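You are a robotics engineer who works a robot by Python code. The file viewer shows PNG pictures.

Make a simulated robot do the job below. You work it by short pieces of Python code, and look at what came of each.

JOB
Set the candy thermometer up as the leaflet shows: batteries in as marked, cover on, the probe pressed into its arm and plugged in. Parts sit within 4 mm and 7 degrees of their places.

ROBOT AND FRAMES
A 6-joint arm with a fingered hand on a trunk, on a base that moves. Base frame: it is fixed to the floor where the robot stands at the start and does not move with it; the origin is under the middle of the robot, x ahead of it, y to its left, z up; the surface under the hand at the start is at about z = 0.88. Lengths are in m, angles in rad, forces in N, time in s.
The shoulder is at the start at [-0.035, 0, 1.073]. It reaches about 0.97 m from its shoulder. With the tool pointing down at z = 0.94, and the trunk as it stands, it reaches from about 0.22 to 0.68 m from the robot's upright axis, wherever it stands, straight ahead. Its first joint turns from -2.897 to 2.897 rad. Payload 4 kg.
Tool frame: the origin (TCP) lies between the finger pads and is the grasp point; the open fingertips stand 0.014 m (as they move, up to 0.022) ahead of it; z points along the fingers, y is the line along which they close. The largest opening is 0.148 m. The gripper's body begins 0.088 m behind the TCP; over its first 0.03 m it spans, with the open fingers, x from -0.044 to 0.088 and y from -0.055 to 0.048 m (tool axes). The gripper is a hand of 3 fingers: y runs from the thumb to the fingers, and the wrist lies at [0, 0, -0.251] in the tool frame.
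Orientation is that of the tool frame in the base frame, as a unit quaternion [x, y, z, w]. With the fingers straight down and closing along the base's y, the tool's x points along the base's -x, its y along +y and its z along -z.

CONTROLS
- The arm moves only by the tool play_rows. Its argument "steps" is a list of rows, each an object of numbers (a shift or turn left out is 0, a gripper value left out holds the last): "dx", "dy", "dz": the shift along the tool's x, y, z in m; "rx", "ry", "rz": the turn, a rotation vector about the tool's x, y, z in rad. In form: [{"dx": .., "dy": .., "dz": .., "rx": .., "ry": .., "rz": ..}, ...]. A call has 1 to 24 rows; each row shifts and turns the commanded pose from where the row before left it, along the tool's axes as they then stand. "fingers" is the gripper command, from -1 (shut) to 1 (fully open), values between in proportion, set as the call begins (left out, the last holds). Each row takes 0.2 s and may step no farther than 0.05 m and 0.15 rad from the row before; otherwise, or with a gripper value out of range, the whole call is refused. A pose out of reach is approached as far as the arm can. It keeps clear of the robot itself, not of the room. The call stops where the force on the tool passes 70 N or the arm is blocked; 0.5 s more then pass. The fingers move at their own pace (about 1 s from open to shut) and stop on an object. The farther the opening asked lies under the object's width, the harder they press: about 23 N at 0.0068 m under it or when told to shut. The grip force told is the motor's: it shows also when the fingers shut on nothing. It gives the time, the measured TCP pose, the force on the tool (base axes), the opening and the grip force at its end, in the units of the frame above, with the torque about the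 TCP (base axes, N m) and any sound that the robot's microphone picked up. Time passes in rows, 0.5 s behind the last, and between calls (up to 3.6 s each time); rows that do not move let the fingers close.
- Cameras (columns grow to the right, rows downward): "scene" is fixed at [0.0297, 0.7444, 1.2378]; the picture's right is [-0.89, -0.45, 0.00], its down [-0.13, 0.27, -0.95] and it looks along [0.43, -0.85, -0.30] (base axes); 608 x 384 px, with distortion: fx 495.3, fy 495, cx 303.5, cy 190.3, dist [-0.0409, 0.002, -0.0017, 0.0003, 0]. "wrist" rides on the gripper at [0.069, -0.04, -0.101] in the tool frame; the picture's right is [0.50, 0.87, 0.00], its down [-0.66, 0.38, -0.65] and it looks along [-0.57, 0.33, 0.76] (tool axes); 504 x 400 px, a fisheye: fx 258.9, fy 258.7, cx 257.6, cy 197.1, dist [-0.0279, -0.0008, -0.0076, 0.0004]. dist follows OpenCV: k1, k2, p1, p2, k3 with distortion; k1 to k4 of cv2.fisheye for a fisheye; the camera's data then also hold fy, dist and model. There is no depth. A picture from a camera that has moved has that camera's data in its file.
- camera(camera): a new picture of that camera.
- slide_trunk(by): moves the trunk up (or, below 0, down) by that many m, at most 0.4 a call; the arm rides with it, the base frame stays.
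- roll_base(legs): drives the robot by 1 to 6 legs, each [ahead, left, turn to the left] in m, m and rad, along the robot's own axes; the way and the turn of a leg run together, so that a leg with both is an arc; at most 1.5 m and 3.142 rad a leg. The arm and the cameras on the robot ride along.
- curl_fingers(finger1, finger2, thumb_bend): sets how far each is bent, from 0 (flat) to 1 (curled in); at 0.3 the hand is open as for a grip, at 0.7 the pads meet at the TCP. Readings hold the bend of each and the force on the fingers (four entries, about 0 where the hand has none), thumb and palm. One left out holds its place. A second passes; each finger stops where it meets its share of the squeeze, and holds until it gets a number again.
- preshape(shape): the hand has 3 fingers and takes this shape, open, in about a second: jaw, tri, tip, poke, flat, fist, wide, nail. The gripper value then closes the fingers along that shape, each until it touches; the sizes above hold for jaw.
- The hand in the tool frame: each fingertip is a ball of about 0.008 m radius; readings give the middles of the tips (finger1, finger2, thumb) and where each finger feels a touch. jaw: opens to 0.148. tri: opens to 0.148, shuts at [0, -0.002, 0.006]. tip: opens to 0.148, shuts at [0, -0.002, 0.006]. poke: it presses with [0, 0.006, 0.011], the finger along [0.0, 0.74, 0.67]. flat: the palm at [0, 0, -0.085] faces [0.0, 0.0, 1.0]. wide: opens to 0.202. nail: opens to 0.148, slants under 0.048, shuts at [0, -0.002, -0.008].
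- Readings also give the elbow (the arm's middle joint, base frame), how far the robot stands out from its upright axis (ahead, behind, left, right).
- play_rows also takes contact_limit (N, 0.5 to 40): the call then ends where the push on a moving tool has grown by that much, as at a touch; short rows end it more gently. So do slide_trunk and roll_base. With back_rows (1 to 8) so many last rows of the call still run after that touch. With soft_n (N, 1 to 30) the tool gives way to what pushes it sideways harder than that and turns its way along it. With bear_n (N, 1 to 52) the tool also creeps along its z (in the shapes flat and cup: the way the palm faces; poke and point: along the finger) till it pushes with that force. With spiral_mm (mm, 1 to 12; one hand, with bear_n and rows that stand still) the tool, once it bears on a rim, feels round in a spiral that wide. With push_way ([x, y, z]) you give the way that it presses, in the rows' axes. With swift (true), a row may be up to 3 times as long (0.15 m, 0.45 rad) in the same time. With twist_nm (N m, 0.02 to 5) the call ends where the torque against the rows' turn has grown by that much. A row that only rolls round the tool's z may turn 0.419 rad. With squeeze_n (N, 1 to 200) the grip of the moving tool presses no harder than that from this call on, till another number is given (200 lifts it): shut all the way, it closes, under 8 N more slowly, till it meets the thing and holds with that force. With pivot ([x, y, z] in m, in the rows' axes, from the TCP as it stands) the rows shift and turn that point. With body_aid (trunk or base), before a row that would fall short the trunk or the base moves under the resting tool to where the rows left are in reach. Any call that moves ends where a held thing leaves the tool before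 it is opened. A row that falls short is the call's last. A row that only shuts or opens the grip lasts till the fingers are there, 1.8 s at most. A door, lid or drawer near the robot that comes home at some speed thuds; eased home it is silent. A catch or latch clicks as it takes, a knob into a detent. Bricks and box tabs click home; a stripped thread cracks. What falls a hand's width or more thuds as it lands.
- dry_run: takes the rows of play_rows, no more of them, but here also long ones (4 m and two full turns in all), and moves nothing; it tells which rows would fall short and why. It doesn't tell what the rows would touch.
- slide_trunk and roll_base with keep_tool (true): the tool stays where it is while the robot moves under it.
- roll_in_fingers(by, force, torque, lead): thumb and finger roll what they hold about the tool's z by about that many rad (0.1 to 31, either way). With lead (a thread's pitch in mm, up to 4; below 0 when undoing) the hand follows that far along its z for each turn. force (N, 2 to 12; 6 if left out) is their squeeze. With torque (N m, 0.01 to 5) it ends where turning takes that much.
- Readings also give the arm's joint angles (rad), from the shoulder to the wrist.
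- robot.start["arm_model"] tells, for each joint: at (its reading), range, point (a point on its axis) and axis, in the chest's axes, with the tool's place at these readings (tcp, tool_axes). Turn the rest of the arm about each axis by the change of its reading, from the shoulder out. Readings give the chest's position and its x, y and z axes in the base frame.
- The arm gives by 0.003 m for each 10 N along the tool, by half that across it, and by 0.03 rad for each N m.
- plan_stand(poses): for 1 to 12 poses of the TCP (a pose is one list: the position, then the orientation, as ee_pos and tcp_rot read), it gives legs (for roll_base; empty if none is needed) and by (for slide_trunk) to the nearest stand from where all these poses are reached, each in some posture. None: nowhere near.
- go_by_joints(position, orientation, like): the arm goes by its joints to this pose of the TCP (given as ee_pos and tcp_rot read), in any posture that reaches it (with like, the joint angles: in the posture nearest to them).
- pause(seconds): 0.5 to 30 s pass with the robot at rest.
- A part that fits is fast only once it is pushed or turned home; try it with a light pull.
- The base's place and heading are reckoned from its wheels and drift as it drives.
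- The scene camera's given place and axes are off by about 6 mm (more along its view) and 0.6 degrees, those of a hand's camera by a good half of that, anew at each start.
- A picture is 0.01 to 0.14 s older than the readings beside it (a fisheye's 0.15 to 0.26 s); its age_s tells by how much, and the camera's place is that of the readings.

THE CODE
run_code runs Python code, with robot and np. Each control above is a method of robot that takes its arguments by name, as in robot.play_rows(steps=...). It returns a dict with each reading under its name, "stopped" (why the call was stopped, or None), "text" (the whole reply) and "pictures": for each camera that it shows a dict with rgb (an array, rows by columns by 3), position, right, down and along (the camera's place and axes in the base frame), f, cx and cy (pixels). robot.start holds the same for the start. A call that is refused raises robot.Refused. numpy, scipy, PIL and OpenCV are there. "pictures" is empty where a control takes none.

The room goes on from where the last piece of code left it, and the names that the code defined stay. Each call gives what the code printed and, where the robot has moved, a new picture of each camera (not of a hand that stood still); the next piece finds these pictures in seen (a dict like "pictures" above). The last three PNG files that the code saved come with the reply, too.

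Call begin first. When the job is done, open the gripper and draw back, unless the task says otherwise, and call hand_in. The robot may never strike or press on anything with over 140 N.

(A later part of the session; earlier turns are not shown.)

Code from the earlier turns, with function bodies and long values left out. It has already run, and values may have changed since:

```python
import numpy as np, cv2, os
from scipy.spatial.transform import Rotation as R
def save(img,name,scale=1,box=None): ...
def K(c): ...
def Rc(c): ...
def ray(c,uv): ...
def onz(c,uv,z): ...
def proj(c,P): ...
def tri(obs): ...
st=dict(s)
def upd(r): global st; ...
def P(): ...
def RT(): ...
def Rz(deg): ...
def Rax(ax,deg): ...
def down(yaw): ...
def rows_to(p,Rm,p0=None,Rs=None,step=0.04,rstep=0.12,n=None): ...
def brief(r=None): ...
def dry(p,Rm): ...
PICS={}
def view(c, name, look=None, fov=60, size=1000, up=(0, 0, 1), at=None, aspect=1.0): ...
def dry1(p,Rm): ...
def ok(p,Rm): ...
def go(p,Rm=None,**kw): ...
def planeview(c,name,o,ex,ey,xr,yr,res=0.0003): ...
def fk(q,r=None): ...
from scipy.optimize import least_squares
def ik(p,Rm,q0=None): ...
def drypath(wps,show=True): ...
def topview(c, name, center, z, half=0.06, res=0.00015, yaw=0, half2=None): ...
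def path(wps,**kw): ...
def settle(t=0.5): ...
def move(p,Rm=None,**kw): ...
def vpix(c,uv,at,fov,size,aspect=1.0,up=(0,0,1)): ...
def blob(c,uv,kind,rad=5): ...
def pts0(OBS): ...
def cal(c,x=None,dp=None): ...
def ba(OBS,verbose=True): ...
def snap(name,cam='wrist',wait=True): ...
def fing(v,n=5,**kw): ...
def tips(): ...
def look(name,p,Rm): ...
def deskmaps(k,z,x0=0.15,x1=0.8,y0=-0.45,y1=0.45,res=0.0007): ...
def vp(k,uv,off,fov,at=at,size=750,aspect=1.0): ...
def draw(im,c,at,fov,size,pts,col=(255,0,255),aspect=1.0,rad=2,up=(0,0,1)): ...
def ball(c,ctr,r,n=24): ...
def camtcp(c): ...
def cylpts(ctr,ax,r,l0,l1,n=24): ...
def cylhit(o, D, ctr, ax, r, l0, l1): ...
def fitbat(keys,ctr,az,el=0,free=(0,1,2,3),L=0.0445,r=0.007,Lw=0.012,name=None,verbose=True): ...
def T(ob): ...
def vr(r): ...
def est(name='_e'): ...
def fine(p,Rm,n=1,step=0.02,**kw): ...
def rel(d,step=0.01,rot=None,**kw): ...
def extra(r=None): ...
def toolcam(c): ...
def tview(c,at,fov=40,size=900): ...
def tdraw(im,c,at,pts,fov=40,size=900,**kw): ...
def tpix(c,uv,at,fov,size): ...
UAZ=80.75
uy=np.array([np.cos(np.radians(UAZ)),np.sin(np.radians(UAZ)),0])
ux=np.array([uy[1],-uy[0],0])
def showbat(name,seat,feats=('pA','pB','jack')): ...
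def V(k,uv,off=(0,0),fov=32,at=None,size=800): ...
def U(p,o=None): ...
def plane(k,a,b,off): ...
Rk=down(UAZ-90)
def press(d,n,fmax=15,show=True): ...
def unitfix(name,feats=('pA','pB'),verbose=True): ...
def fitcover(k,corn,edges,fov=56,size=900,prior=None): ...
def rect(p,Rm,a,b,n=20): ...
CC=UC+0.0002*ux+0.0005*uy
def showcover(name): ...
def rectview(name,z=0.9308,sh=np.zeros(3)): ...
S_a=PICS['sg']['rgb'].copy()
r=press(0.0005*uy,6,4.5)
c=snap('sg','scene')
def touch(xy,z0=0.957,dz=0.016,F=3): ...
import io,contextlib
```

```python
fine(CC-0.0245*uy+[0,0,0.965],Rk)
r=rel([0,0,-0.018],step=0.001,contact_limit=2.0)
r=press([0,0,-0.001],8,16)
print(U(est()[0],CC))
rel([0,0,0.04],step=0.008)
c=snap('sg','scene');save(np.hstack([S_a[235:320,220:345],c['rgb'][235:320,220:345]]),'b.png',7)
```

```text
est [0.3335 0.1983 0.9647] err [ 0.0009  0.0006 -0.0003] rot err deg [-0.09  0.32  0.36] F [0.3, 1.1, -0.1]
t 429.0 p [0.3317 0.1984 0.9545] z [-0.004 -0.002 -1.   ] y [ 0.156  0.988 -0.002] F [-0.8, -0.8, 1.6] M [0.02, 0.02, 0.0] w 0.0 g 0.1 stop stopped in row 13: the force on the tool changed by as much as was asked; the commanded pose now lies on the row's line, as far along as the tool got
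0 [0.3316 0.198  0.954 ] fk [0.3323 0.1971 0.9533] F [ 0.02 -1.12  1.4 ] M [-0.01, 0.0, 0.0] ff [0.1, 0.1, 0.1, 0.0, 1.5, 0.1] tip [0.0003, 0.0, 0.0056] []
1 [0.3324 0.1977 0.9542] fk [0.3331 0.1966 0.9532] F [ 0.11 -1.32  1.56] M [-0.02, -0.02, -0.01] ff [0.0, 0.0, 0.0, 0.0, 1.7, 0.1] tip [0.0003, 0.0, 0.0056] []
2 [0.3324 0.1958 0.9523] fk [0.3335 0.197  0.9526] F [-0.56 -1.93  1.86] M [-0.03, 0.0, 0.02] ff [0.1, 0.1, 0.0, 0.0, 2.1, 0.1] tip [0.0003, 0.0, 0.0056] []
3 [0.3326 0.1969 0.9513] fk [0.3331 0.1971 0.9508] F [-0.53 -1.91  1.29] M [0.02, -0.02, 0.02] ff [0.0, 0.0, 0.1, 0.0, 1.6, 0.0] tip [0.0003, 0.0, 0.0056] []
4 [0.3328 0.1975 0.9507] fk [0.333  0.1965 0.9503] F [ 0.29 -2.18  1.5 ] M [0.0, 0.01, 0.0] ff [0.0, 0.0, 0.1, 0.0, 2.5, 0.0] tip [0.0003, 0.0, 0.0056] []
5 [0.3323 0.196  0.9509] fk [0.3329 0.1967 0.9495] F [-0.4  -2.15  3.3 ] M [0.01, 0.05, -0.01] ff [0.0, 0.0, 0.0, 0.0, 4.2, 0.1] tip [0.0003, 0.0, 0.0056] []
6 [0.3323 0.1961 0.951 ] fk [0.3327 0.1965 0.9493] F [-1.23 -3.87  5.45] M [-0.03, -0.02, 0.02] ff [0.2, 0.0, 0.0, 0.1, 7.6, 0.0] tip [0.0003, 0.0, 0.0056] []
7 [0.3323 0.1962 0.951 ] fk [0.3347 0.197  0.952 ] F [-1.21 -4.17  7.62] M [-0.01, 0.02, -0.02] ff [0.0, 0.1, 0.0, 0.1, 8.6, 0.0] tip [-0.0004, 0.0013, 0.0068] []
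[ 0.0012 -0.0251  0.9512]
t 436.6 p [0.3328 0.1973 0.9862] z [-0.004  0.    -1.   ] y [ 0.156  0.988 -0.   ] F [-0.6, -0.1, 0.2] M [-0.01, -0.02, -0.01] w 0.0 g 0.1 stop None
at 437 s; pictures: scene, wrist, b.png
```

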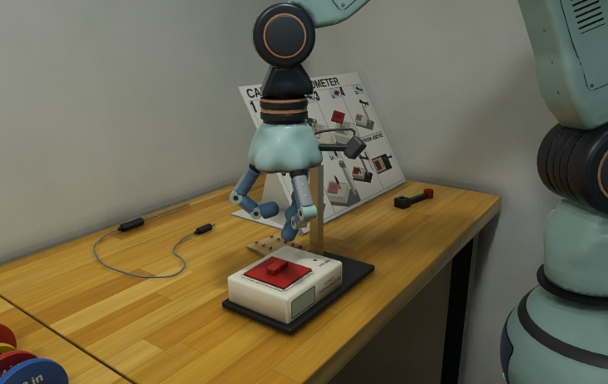

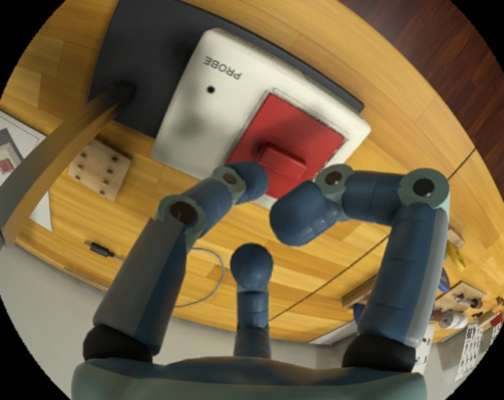

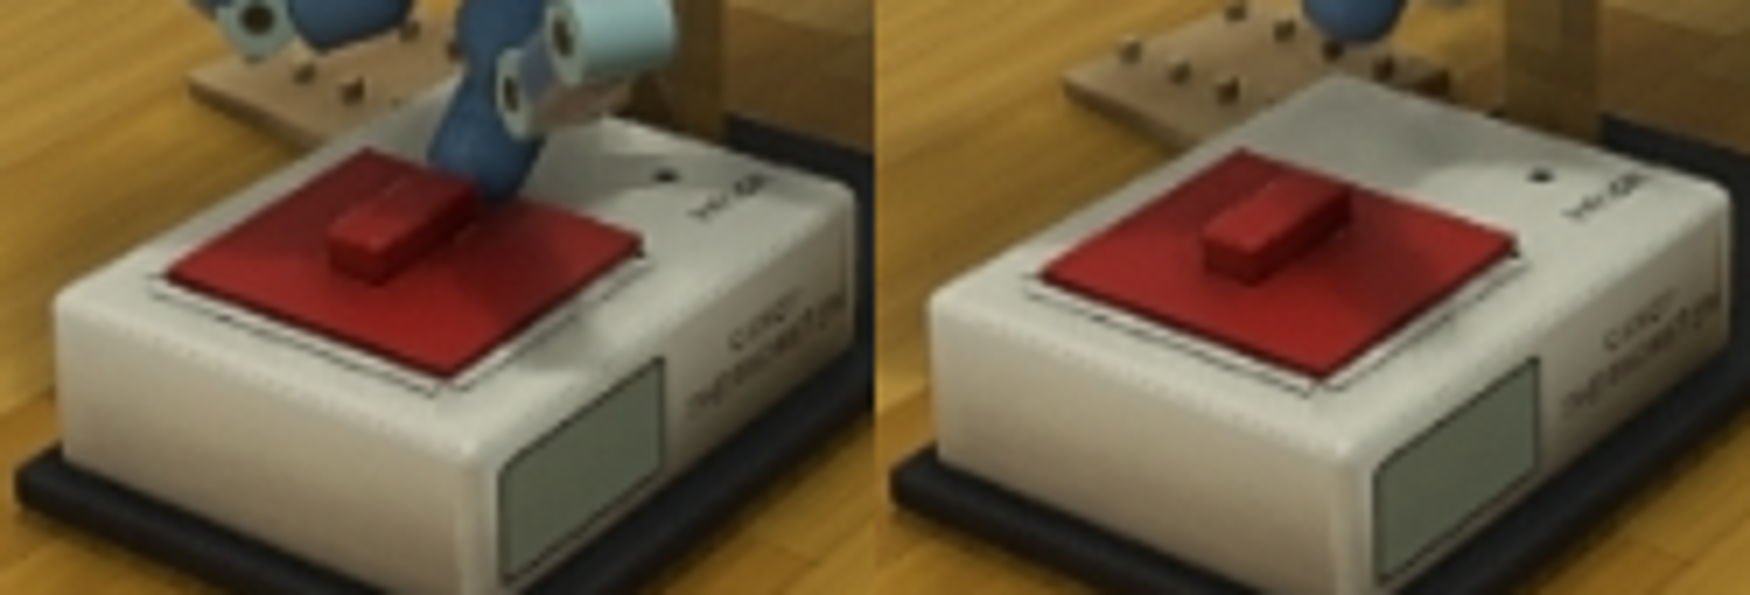

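```python
path([([0.37,0.22,1.03],Rk),([0.37,0.22,1.12],Rk)])
upd(robot.preshape(shape='jaw'))
PT=np.array([0.341,0.089,1.065])
path([([0.345,0.095,1.12],down(-39))])
look('t0',[0.345,0.09,1.10],down(-39))
look('t1',[0.341,0.087,1.10],down(-129))
look('t2',[0.339,0.089,1.10],down(-219))
ims=[view(cal(PICS[k]),None,at=PT,fov=22,size=600) for k in ('t0','t1','t2')]
save(np.hstack(ims),'a.png')
```

```text
t 439.9 p [0.3688 0.2192 1.1188] z [ 0.  0. -1.] y [0.154 0.988 0.   ] F [-0.5, -0.2, 0.2] M [0.02, -0.02, -0.02] w 0.0 g 0.1 stop None
t 442.8 p [0.3461 0.0934 1.1215] z [-0.003 -0.001 -1.   ] y [ 0.633  0.774 -0.003] F [-0.1, 0.1, 0.4] M [0.0, 0.01, 0.01] w 0.1465 g 0.0 stop None
t 443.9 p [0.3464 0.092  1.0988] z [ 0.005  0.002 -1.   ] y [0.626 0.779 0.005] F [-0.6, -1.1, -0.8] M [0.01, 0.03, 0.01] w 0.1465 g 0.1 stop None
t 447.6 p [0.3386 0.0877 1.0994] z [-0.002 -0.001 -1.   ] y [ 0.775 -0.632 -0.001] F [-0.2, 0.1, -0.3] M [-0.01, -0.01, -0.02] w 0.1465 g 0.1 stop None
t 451.3 p [0.3399 0.0898 1.1009] z [-0.004  0.001 -1.   ] y [-0.628 -0.778  0.001] F [-0.5, -1.0, 0.2] M [0.02, 0.02, 0.03] w 0.1465 g 0.0 stop None
at 451 s; pictures: scene, wrist, a.png
```

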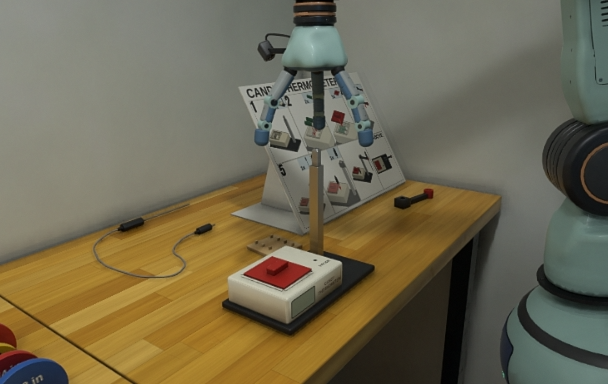

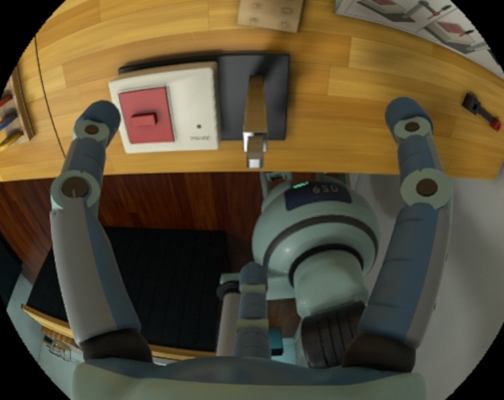

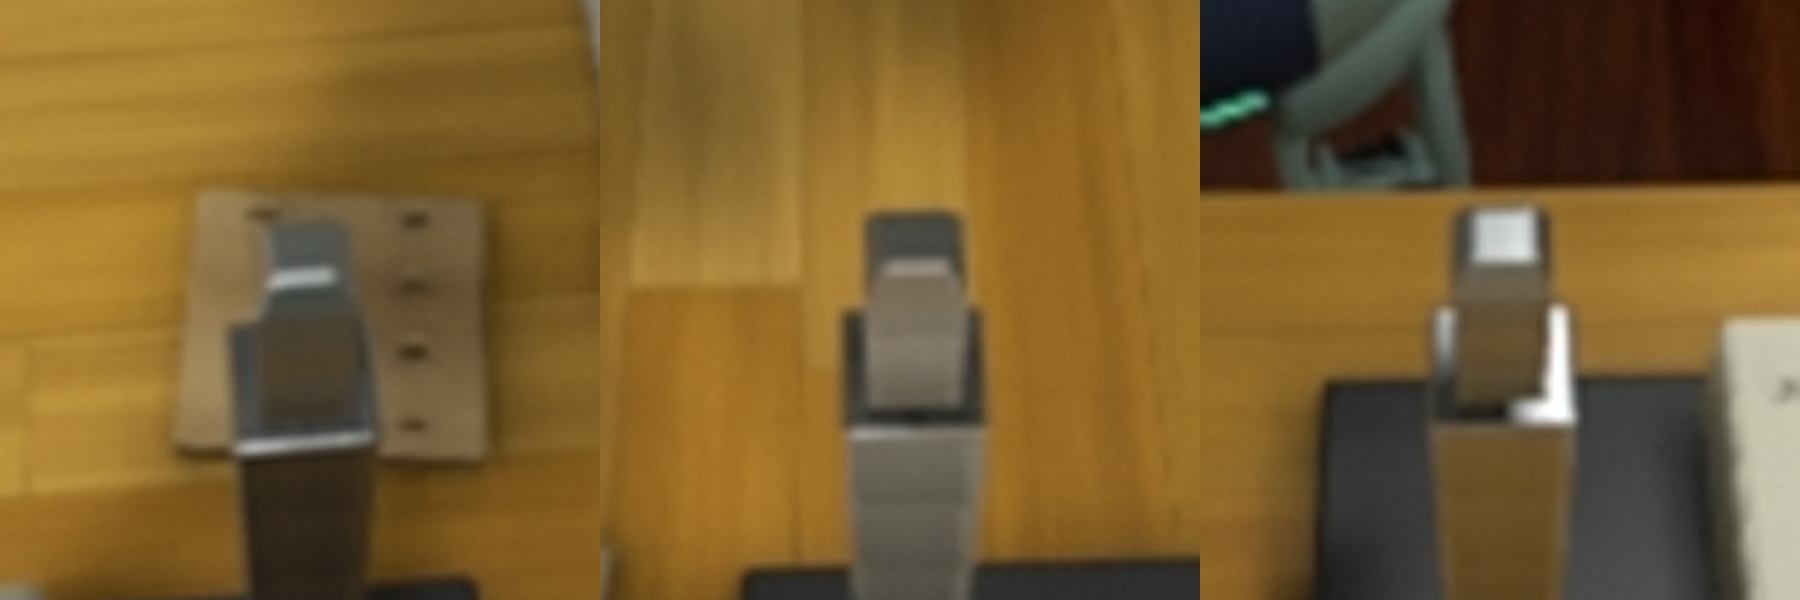

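```python
top,e=T([V('t0',(302,246),(0,0),22,PT,600),V('t1',(914,237),(600,0),22,PT,600),V('t2',(1505,236),(1200,0),22,PT,600)]);print(top,e)
shl,e=T([V('t0',(303,378),(0,0),22,PT,600),V('t1',(914,368),(600,0),22,PT,600),V('t2',(1504,365),(1200,0),22,PT,600)]);print(shl,e)
for k,off,L in (('t0',0,[(236,445),(376,435)]),('t1',600,[(846,428),(986,426)]),('t2',1200,[(1431,424),(1577,422)])):
    q=[onz(cal(PICS[k]),V(k,uv,(off,0),22,PT,600)[1],shl[2]) for uv in L];d=q[1]-q[0];print(q,np.linalg.norm(d),np.degrees(np.arctan2(d[1],d[0])))
for k,off,L in (('t1',600,[(866,275),(964,275)]),('t2',1200,[(1453,270),(1550,270)])):
    q=[onz(cal(PICS[k]),V(k,uv,(off,0),22,PT,600)[1],top[2]-0.002) for uv in L];print(np.linalg.norm(q[1]-q[0]))
path([([0.345,0.09,1.13],down(-130)),([0.38,-0.06,1.13],down(-60)),([0.32,-0.14,1.04],down(-50)),([0.28,-0.29,0.99],down(-50))])
look('a1',[0.27,-0.31,0.96],down(-50))
look('a2',[0.26,-0.325,0.96],down(-110))
look('a3',[0.272,-0.29,0.96],down(10))
aa=[0.277,-0.31,0.893]
ims=[view(cal(PICS[k]),None,at=aa,fov=48,size=900) for k in ('a1','a2','a3')]
save(np.vstack([np.hstack(ims[1:]),np.hstack([ims[0],ims[0]*0])]),'a.png')
```

```text
[0.3401 0.0892 1.0762] [array([ 0.3, -0.2]), array([ 0.8, -0.5]), array([0.7, 0.7])]
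[0.3399 0.0892 1.05  ] [array([ 0.4, -0.2]), array([ 0.7, -0.4]), array([0.7, 0.6])]
[array([0.3341, 0.0977, 1.05  ]), array([0.3315, 0.0831, 1.05  ])] 0.014829122512525598 -99.95478187240009
[array([0.348 , 0.0949, 1.05  ]), array([0.3331, 0.0974, 1.05  ])] 0.01509440804089056 170.39611724129222
[array([0.3462, 0.0805, 1.05  ]), array([0.3488, 0.0961, 1.05  ])] 0.015830167408029654 80.62857988352285
0.009384861646282812
0.009354468631236816
t 461.6 p [ 0.2795 -0.2876  0.9867] z [-0.001  0.003 -1.   ] y [0.767 0.642 0.001] F [-0.4, 0.0, 0.2] M [-0.01, 0.0, -0.03] w 0.1465 g 0.0 stop None
t 462.7 p [ 0.2687 -0.31    0.9617] z [ 0.004 -0.002 -1.   ] y [0.762 0.648 0.002] F [0.1, 0.1, 0.1] M [0.05, -0.02, -0.03] w 0.1465 g 0.1 stop None
t 465.3 p [ 0.2589 -0.3257  0.96  ] z [-0.004 -0.001 -1.   ] y [ 0.938 -0.345 -0.004] F [-0.4, -0.7, 0.2] M [-0.05, -0.02, 0.01] w 0.1465 g 0.1 stop None
t 469.8 p [ 0.2737 -0.2887  0.9583] z [ 0.002 -0.002 -1.   ] y [-0.173  0.985 -0.002] F [-0.3, -0.1, -0.6] M [0.01, 0.01, 0.06] w 0.1465 g 0.1 stop None
at 470 s; pictures: scene, wrist, a.png
```

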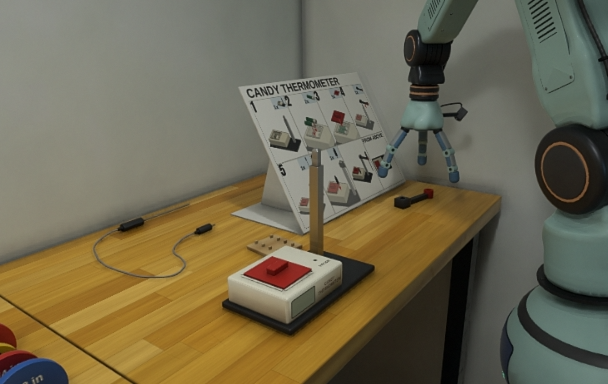

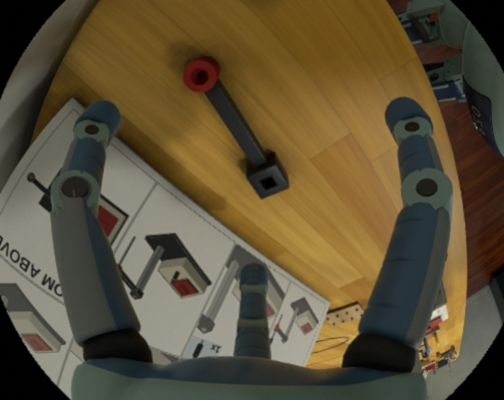

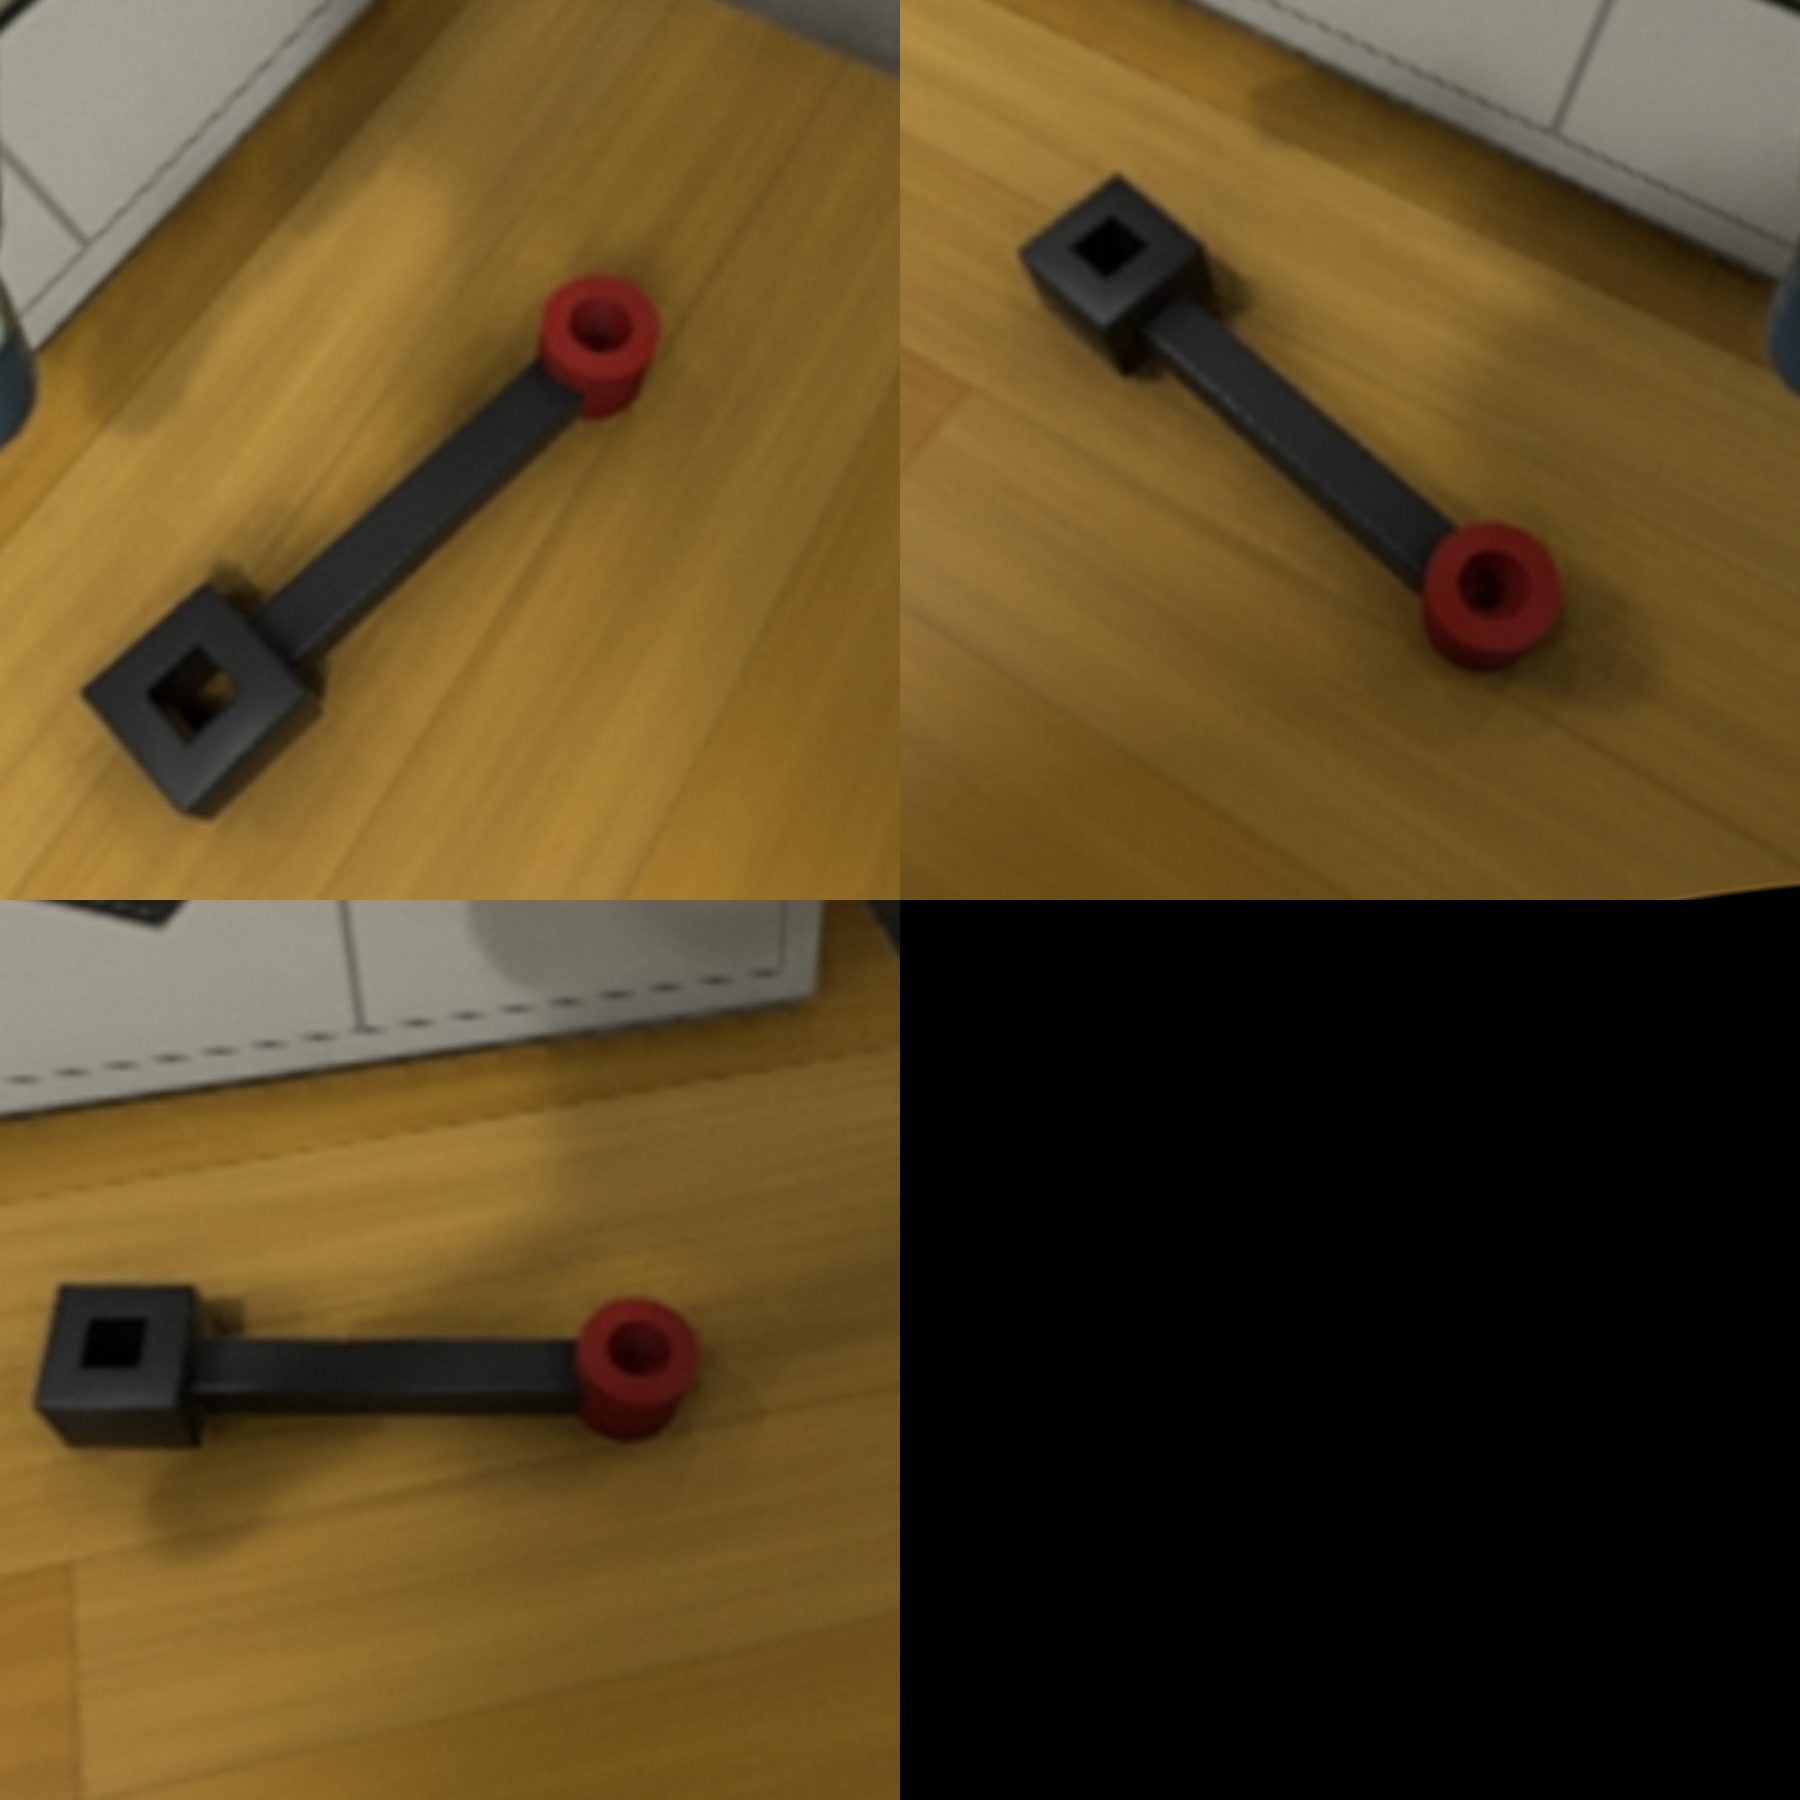

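```python
D={'a1':((0,900),[(60,1284),(195,1286),(182,1408),(34,1407),(90,1317),(147,1318),(141,1369),(79,1368),(638,1349)]),
'a2':((0,0),[(80,692),(210,583),(308,690),(185,812),(147,693),(199,644),(242,693),(188,746),(601,324)]),
'a3':((900,0),[(1118,174),(1202,248),(1110,330),(1019,254),(1112,215),(1147,246),(1107,279),(1070,247),(1493,584)])}
AP=[]
for i in range(9):
    p_,e=T([V(k,L[i],off,48,aa,900) for k,(off,L) in D.items()]);AP.append(p_);print(p_,e)
AP=np.array(AP)
for q in (AP[:4],AP[4:8]):
    d1=(q[1]-q[0]+q[2]-q[3])/2;d2=(q[0]-q[3]+q[1]-q[2])/2
    print('ctr',q.mean(0),'len',np.linalg.norm(d1),'az',np.degrees(np.arctan2(d1[1],d1[0])),'wid',np.linalg.norm(d2),'az',np.degrees(np.arctan2(d2[1],d2[0]))-90)
hc=AP[4:8].mean(0);d=AP[8]-hc;print(d,np.linalg.norm(d),np.degrees(np.arctan2(d[1],d[0])))
c=cal(PICS['a1'])
def on(k,uv,off,z): return onz(cal(PICS[k]),V(k,uv,off,48,aa,900)[1],z)
print('ring outer',np.linalg.norm(on('a1',(577,1350),(0,900),AP[8][2])-on('a1',(699,1350),(0,900),AP[8][2])),'inner',np.linalg.norm(on('a1',(607,1349),(0,900),AP[8][2])-on('a1',(670,1349),(0,900),AP[8][2])))
print('bar corner',T([V('a1',(205,1392),(0,900),48,aa,900),V('a3',(1147,324),(900,0),48,aa,900),V('a2',(293,657),(0,0),48,aa,900)]))
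print('block bottom',T([V('a1',(68,1446),(0,900),48,aa,900),V('a2',(208,820),(0,0),48,aa,900)]))
```

```text
[ 0.3124 -0.2469  0.9006] [array([-0.9, -0.3]), array([ 0.6, -0.1]), array([0.4, 0.4])]
[ 0.302  -0.27    0.9016] [array([-0.8, -0.4]), array([0.6, 0. ]), array([0.3, 0.4])]
[ 0.2804 -0.2612  0.8994] [array([-0.6,  0.1]), array([ 0.5, -0.1]), array([ 0.5, -0. ])]
[ 0.289  -0.2379  0.9005] [array([-1.2, -0.5]), array([ 0.6, -0.3]), array([0.4, 0.6])]
[ 0.3025 -0.2508  0.9017] [array([-1. , -0.4]), array([ 0.7, -0.1]), array([0.4, 0.4])]
[ 0.2985 -0.2604  0.9019] [array([-1. , -0.2]), array([ 0.3, -0.4]), array([0.2, 0.5])]
[ 0.2891 -0.2566  0.9015] [array([-0.6, -0.2]), array([0.6, 0. ]), array([0.4, 0.2])]
[ 0.2932 -0.2466  0.9012] [array([-0.8, -0.5]), array([0.9, 0.2]), array([0.6, 0.4])]
[ 0.2609 -0.3411  0.8993] [array([-1.1, -0.4]), array([ 0.5, -0.1]), array([0.3, 0.7])]
ctr [ 0.2959 -0.254   0.9005] len 0.025080166197493217 az -112.15272676232591 wid 0.024233257843314975 az -111.62719928567739
ctr [ 0.2958 -0.2536  0.9016] len 0.010626612081189254 az -112.25541637484721 wid 0.010178196320751327 az -113.19213960707009
[-0.0349 -0.0875 -0.0023] 0.09421451160656341 -111.76767534907864
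ring outer 0.022067894143795255 inner 0.011401753022778943
bar corner (array([ 0.2856, -0.2653,  0.8947]), [array([-0.1,  1.3]), array([ 0.6, -0.9]), array([ 0. , -0.5])])
block bottom (array([ 0.2883, -0.2378,  0.8854]), [array([-0.2,  0.2]), array([-0.1, -0.3])])
at 470 s; pictures: none, as the robot has not moved
```

```python
AZ=-111.8
Rg=down(AZ)
path([([0.29,-0.27,0.97],down(-50)),([0.30,-0.26,0.96],Rg)])
fing(vr(0.04),squeeze_n=15)
r=upd(robot.curl_fingers(finger1=0.68,finger2=0.68,thumb_bend=0.52));tips()
bk=np.r_[AP[:8].mean(0)[:2],0.901]
pg=bk+Rg@np.array([0,0.0155,0]);pg[2]=0.8978
fine(pg+[0,0,0.028],Rg)
c=cal(snap('a4'))
im=view(c,None,at=bk,fov=50,size=900);draw(im,c,bk,50,900,AP,rad=3);save(im,'a.png')
```

```text
t 475.1 p [ 0.3019 -0.2599  0.9603] z [ 0.001  0.003 -1.   ] y [ 0.93  -0.367 -0.001] F [-0.1, 0.4, -0.1] M [0.01, 0.02, 0.02] w 0.1465 g 0.0 stop None
w 0.0412 bend [0.61, 0.61, 0.52] tips [[0.0204, 0.0105, 0.0073], [-0.0192, 0.012, 0.0087], [-0.0002, -0.0413, 0.0056]] ff [0.0, 0.0, 0.0, 0.1, 0.1, 0.0] g 0.0
est [ 0.3091 -0.2622  0.9246] err [-0.0012 -0.0027 -0.0012] rot err deg [ 0.16 -0.09 -0.21] F [0.0, -0.6, -0.6]
at 481 s; pictures: scene, wrist, a.png
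```

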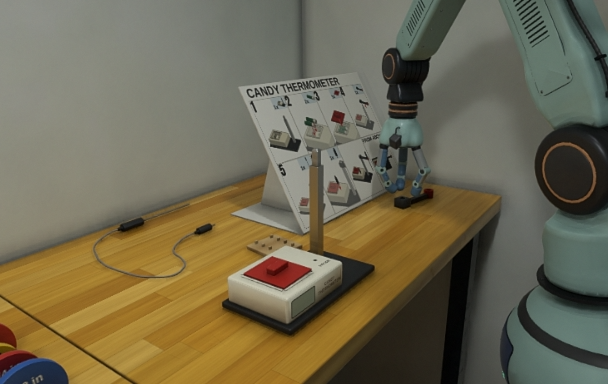

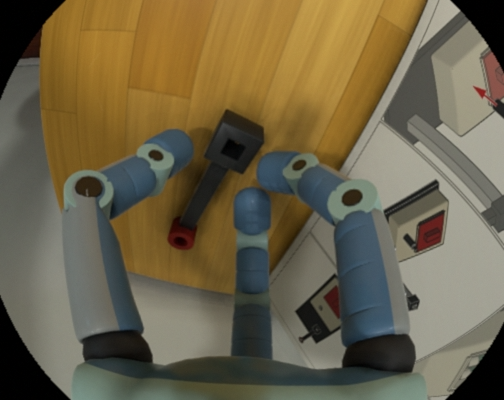

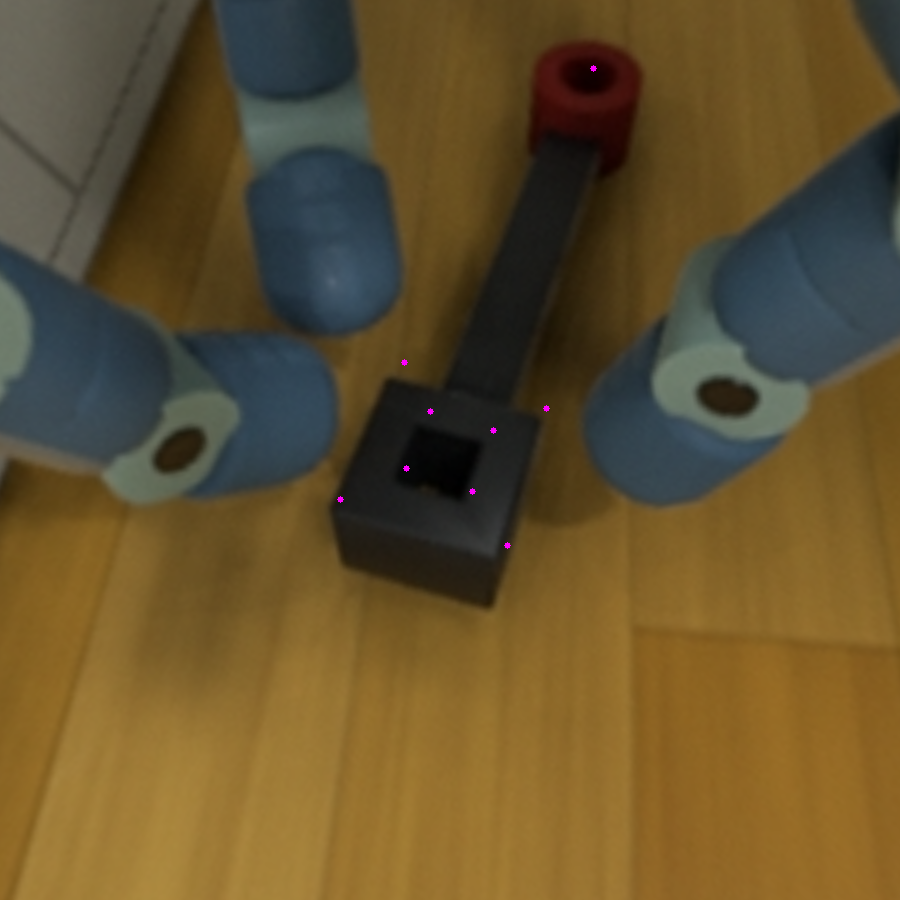

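```python
tips()
pc,Rcm=camtcp(PICS['a4']);print(pc,P(),fk(st['joint angles'])[0])
h=onz(c,vp('a4',(439,463),(0,0),50,at=bk,size=900),0.9008);rg=onz(c,vp('a4',(588,73),(0,0),50,at=bk,size=900),0.8995)
print(h,rg,Rcm.T@(h-pc),Rcm.T@(rg-h))
tgt=h+Rg@np.array([0,0.015,0]);d=tgt-pc;d[2]=0.8978-est()[0][2];print(d)
rel([d[0],d[1],0])
r=rel([0,0,d[2]],step=0.003,contact_limit=2.0);extra(r)
at=[0,-0.013,0.0]
i0=tview(snap('a5'),at,50,900)
save(i0,'a.png')
```

```text
w 0.0326 bend [0.68, 0.68, 0.52] tips [[0.0102, 0.0057, 0.0062], [-0.0094, 0.0054, 0.0059], [-0.0002, -0.0413, 0.0056]] ff [0.0, 0.1, 0.0, 0.0, 0.1, 0.0] g 0.0
[ 0.3095 -0.2601  0.9248] [ 0.3094 -0.264   0.9255] [ 0.3085 -0.2626  0.9237]
[ 0.2977 -0.2518  0.9008] [ 0.2622 -0.3394  0.8995] [ 0.0031 -0.014   0.0241] [-0.0945 -0.      0.0009]
[ 0.0021  0.0027 -0.0269]
t 481.5 p [ 0.3114 -0.2598  0.9249] z [ 0.002  0.001 -1.   ] y [ 0.927 -0.375  0.001] F [-0.2, 0.4, 0.0] M [0.04, 0.01, 0.01] w 0.0326 g 0.1 stop None
t 483.7 p [ 0.3117 -0.2577  0.8983] z [ 0.002  0.001 -1.   ] y [ 0.927 -0.375  0.001] F [0.4, -0.2, 0.0] M [0.03, 0.02, 0.02] w 0.0326 g 0.0 stop None
    finger forces: [0.0, 0.0, 0.1, 0.1, 0.1, 0.0]
    fingertips: [[0.0102, 0.0057, 0.0062], [-0.0094, 0.0054, 0.0059], [-0.0002, -0.0413, 0.0056]]
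at 484 s; pictures: scene, wrist, a.png
```

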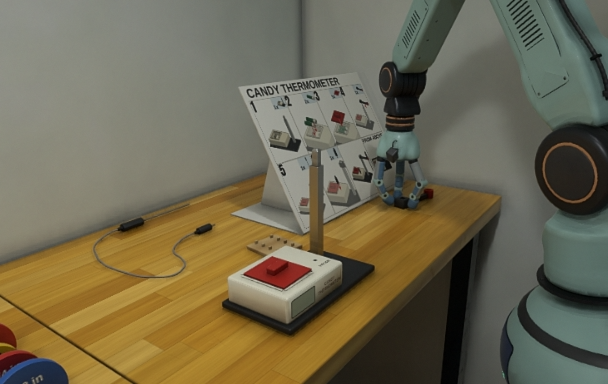

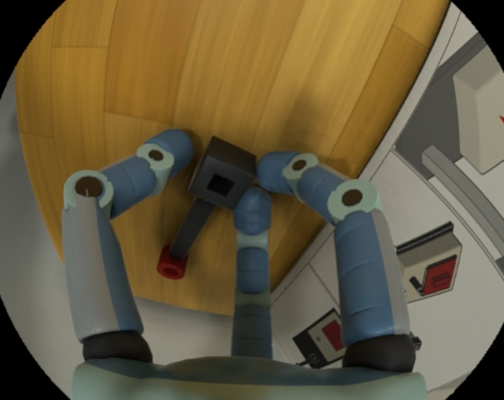

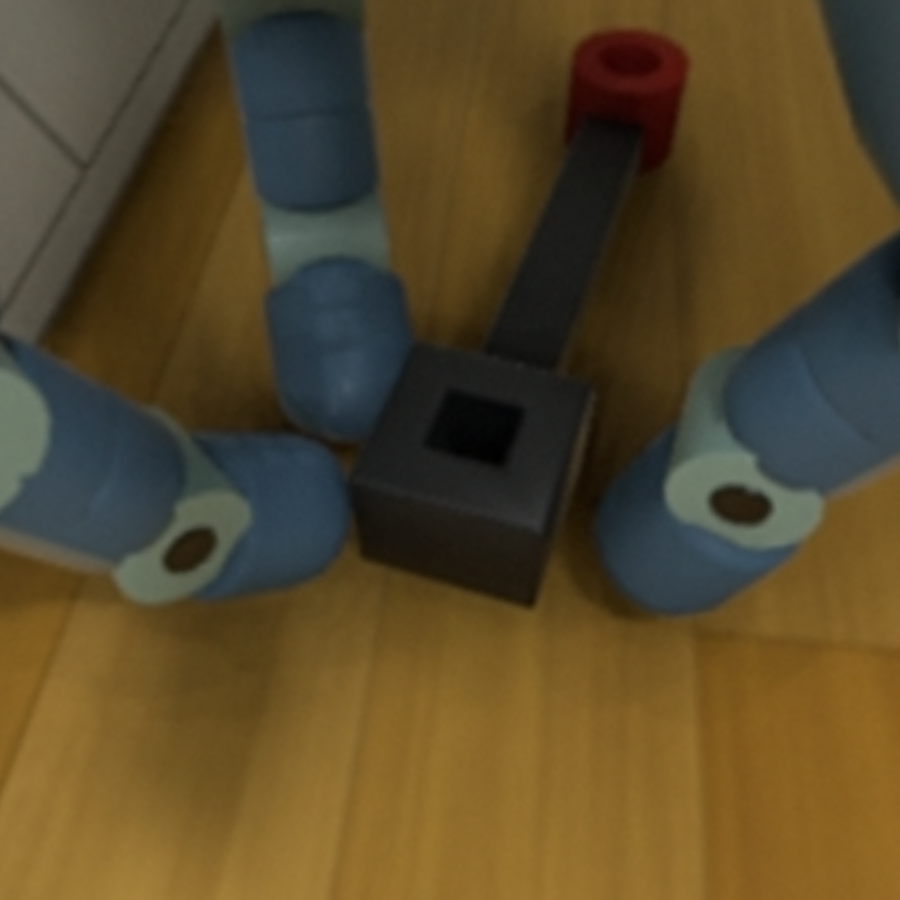

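```python
rel(RT()@np.array([0,-0.0015,0]))
r=upd(robot.curl_fingers(thumb_bend=0.66));settle();brief();extra()
i0=tview(snap('a6'),at,50,900)
r=rel([0,0,0.02],step=0.002);extra(r)
i1=tview(snap('a7'),at,50,900)
save(np.hstack([i0,i1]),'a.png')
c=snap('sg','scene');save(c['rgb'],'b.png',9,(365,150,455,220))
```

```text
t 484.5 p [ 0.3105 -0.2557  0.8987] z [ 0.002  0.001 -1.   ] y [ 0.927 -0.375  0.001] F [-0.1, -0.2, -0.5] M [-0.01, 0.01, -0.01] w 0.033 g 0.2 stop None
t 486.3 p [ 0.3117 -0.258   0.8991] z [ 0.001  0.003 -1.   ] y [ 0.927 -0.375 -0.001] F [0.9, 0.7, 3.1] M [0.07, 0.03, 0.0] w 0.0236 g 10.6 stop None
    mean force: [0.62, -0.38, 2.27]
    finger forces: [5.5, 5.6, 0.0, 0.0, 10.1, 0.0]
    fingertips: [[0.0114, 0.0067, 0.0068], [-0.0115, 0.007, 0.0063], [-0.0001, -0.0294, 0.0103]]
    touch: [[0.0093, 0.0017, 0.0067], [-0.0098, 0.0017, 0.006], [-0.0001, -0.0236, 0.0102]]
t 489.2 p [ 0.3094 -0.2588  0.9187] z [-0.007  0.003 -1.   ] y [ 0.927 -0.375 -0.007] F [0.0, 0.3, -0.6] M [0.0, -0.03, -0.02] w 0.0237 g 10.2 stop None
    finger forces: [5.3, 4.9, 0.0, 0.1, 10.4, 0.0]
    fingertips: [[0.0098, 0.0072, 0.0061], [-0.0115, 0.0057, 0.0063], [-0.0001, -0.0294, 0.0103]]
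    touch: [[0.0076, 0.0007, 0.0072], [-0.0111, 0.0015, 0.0071], [-0.0003, -0.0256, 0.01]]
at 490 s; pictures: scene, wrist, a.png, b.png
```

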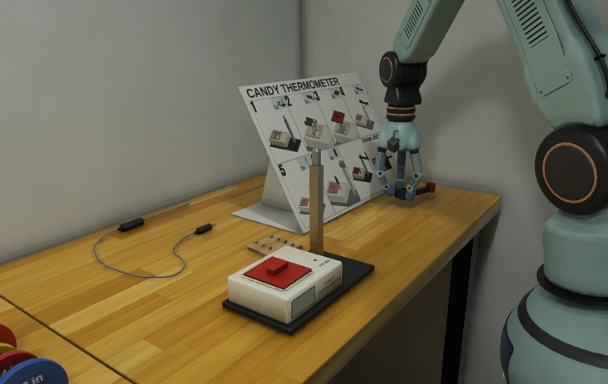

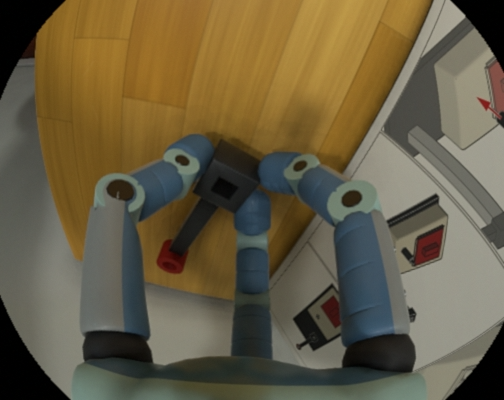

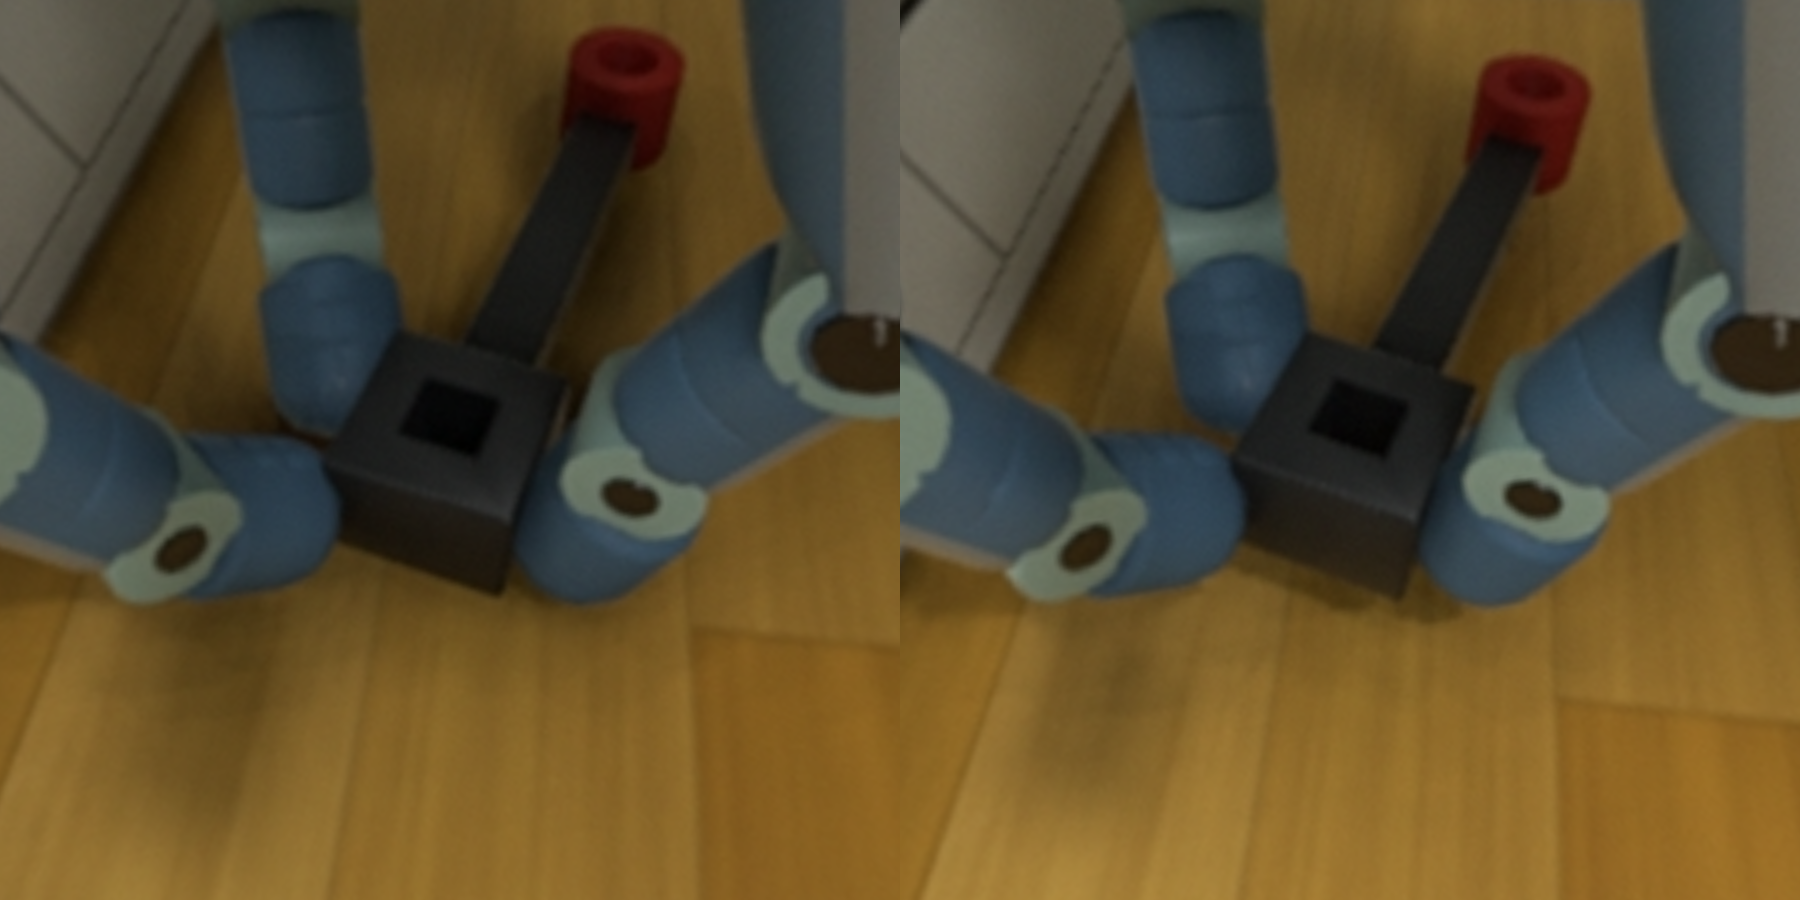

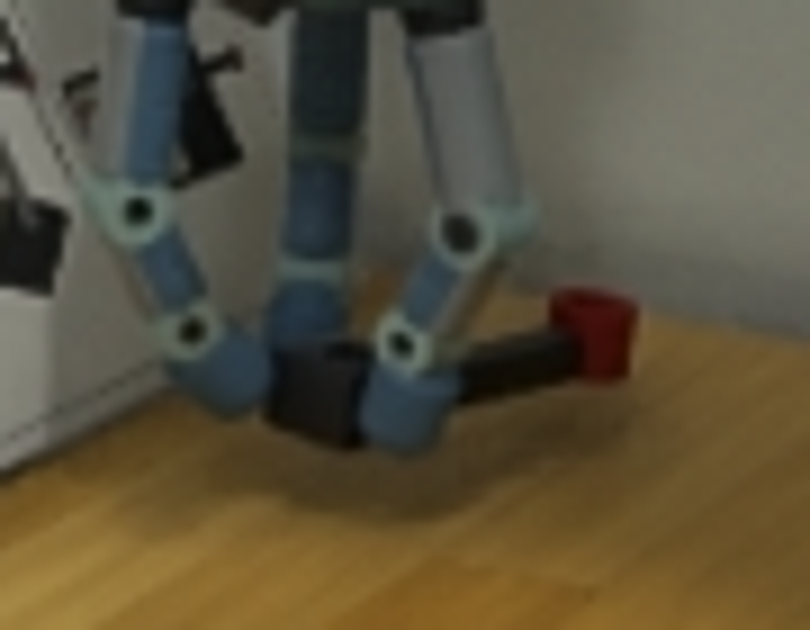

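```python
b_=0.0124;h_=0.00525
AM=np.array([(b_,b_,0),(-b_,b_,0),(-b_,-b_,0),(b_,-b_,0),(h_,h_,0),(-h_,h_,0),(-h_,-h_,0),(h_,-h_,0),(-0.0943,0,0.001),(b_,-b_,0.020)])
def fitpose(k,Mo,L,at,fov,size,x0,prior):
    c=PICS[k];tc=toolcam(c);uv=np.array([tpix(c,q,at,fov,size) for q in L])
    def f(x):
        return np.r_[((proj(tc,x[:3]+Mo@R.from_rotvec(x[3:]).as_matrix().T)-uv)/0.4).ravel(),(x-x0)/prior]
    r=least_squares(f,np.array(x0,float),x_scale=[.001]*3+[.02]*3);sd=np.sqrt(np.diag(np.linalg.inv(r.jac.T@r.jac)))
    print(k,r.x[:3],np.degrees(r.x[3:]).round(1),'sd',sd[:3],np.degrees(sd[3:]).round(1),'rms',np.sqrt(np.mean(r.fun**2)).round(2));return r.x[:3],R.from_rotvec(r.x[3:]).as_matrix()
x0=np.array([0,-0.0115,-0.002,0,0,0]);pr=np.array([0.003,0.001,0.001,0.2,0.2,0.2])
fitpose('a6',AM,[(327,458),(401,330),(568,381),(513,517),(402,425),(429,378),(500,399),(478,455),(627,59),(501,597)],at,50,900,x0,pr)
ap,aR=fitpose('a7',AM,np.array([(1232,456),(1309,333),(1476,386),(1418,520),(1311,425),(1339,379),(1410,401),(1388,457),(1538,85),(1404,601)])-(900,0),at,50,900,x0,pr)
Rp=down(UAZ-180)@aR.T
path([([0.31,-0.25,0.99],RT()),([0.33,-0.12,1.05],down(-105)),([0.38,-0.03,1.13],down(-100)),([0.36,0.09,1.135],Rp)],step=0.025)
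extra()
snap('a8');im=tview(PICS['a8'],at,50,1100);tdraw(im,PICS['a8'],at,ap+AM@aR.T,50,1100,rad=3);save(im,'a.png')
```

```text
a6 [-0.005  -0.0116 -0.0008] [-1.8  0.4  1.6] sd [0.0003 0.0001 0.0004] [0.5 0.3 0.2] rms 1.42
a7 [-0.005  -0.0128 -0.0009] [-2.2  3.1  2.7] sd [0.0003 0.0001 0.0004] [0.5 0.3 0.2] rms 1.49
t 497.9 p [0.3624 0.0882 1.1347] z [-0.035 -0.047 -0.998] y [ 0.992 -0.121 -0.029] F [-0.5, -0.2, -0.9] M [0.02, -0.02, -0.01] w 0.0236 g 10.1 stop None
    mean force: [-0.1, 0.38, -0.56]
    finger forces: [5.2, 4.8, 0.0, 0.0, 10.1, 0.0]
    fingertips: [[0.0098, 0.0072, 0.0061], [-0.0115, 0.0057, 0.0063], [-0.0001, -0.0294, 0.0103]]
    touch: [[0.0083, 0.0016, 0.0067], [-0.0106, -0.0006, 0.0074], [0.0003, -0.0252, 0.0092]]
at 498 s; pictures: scene, wrist, a.png
```

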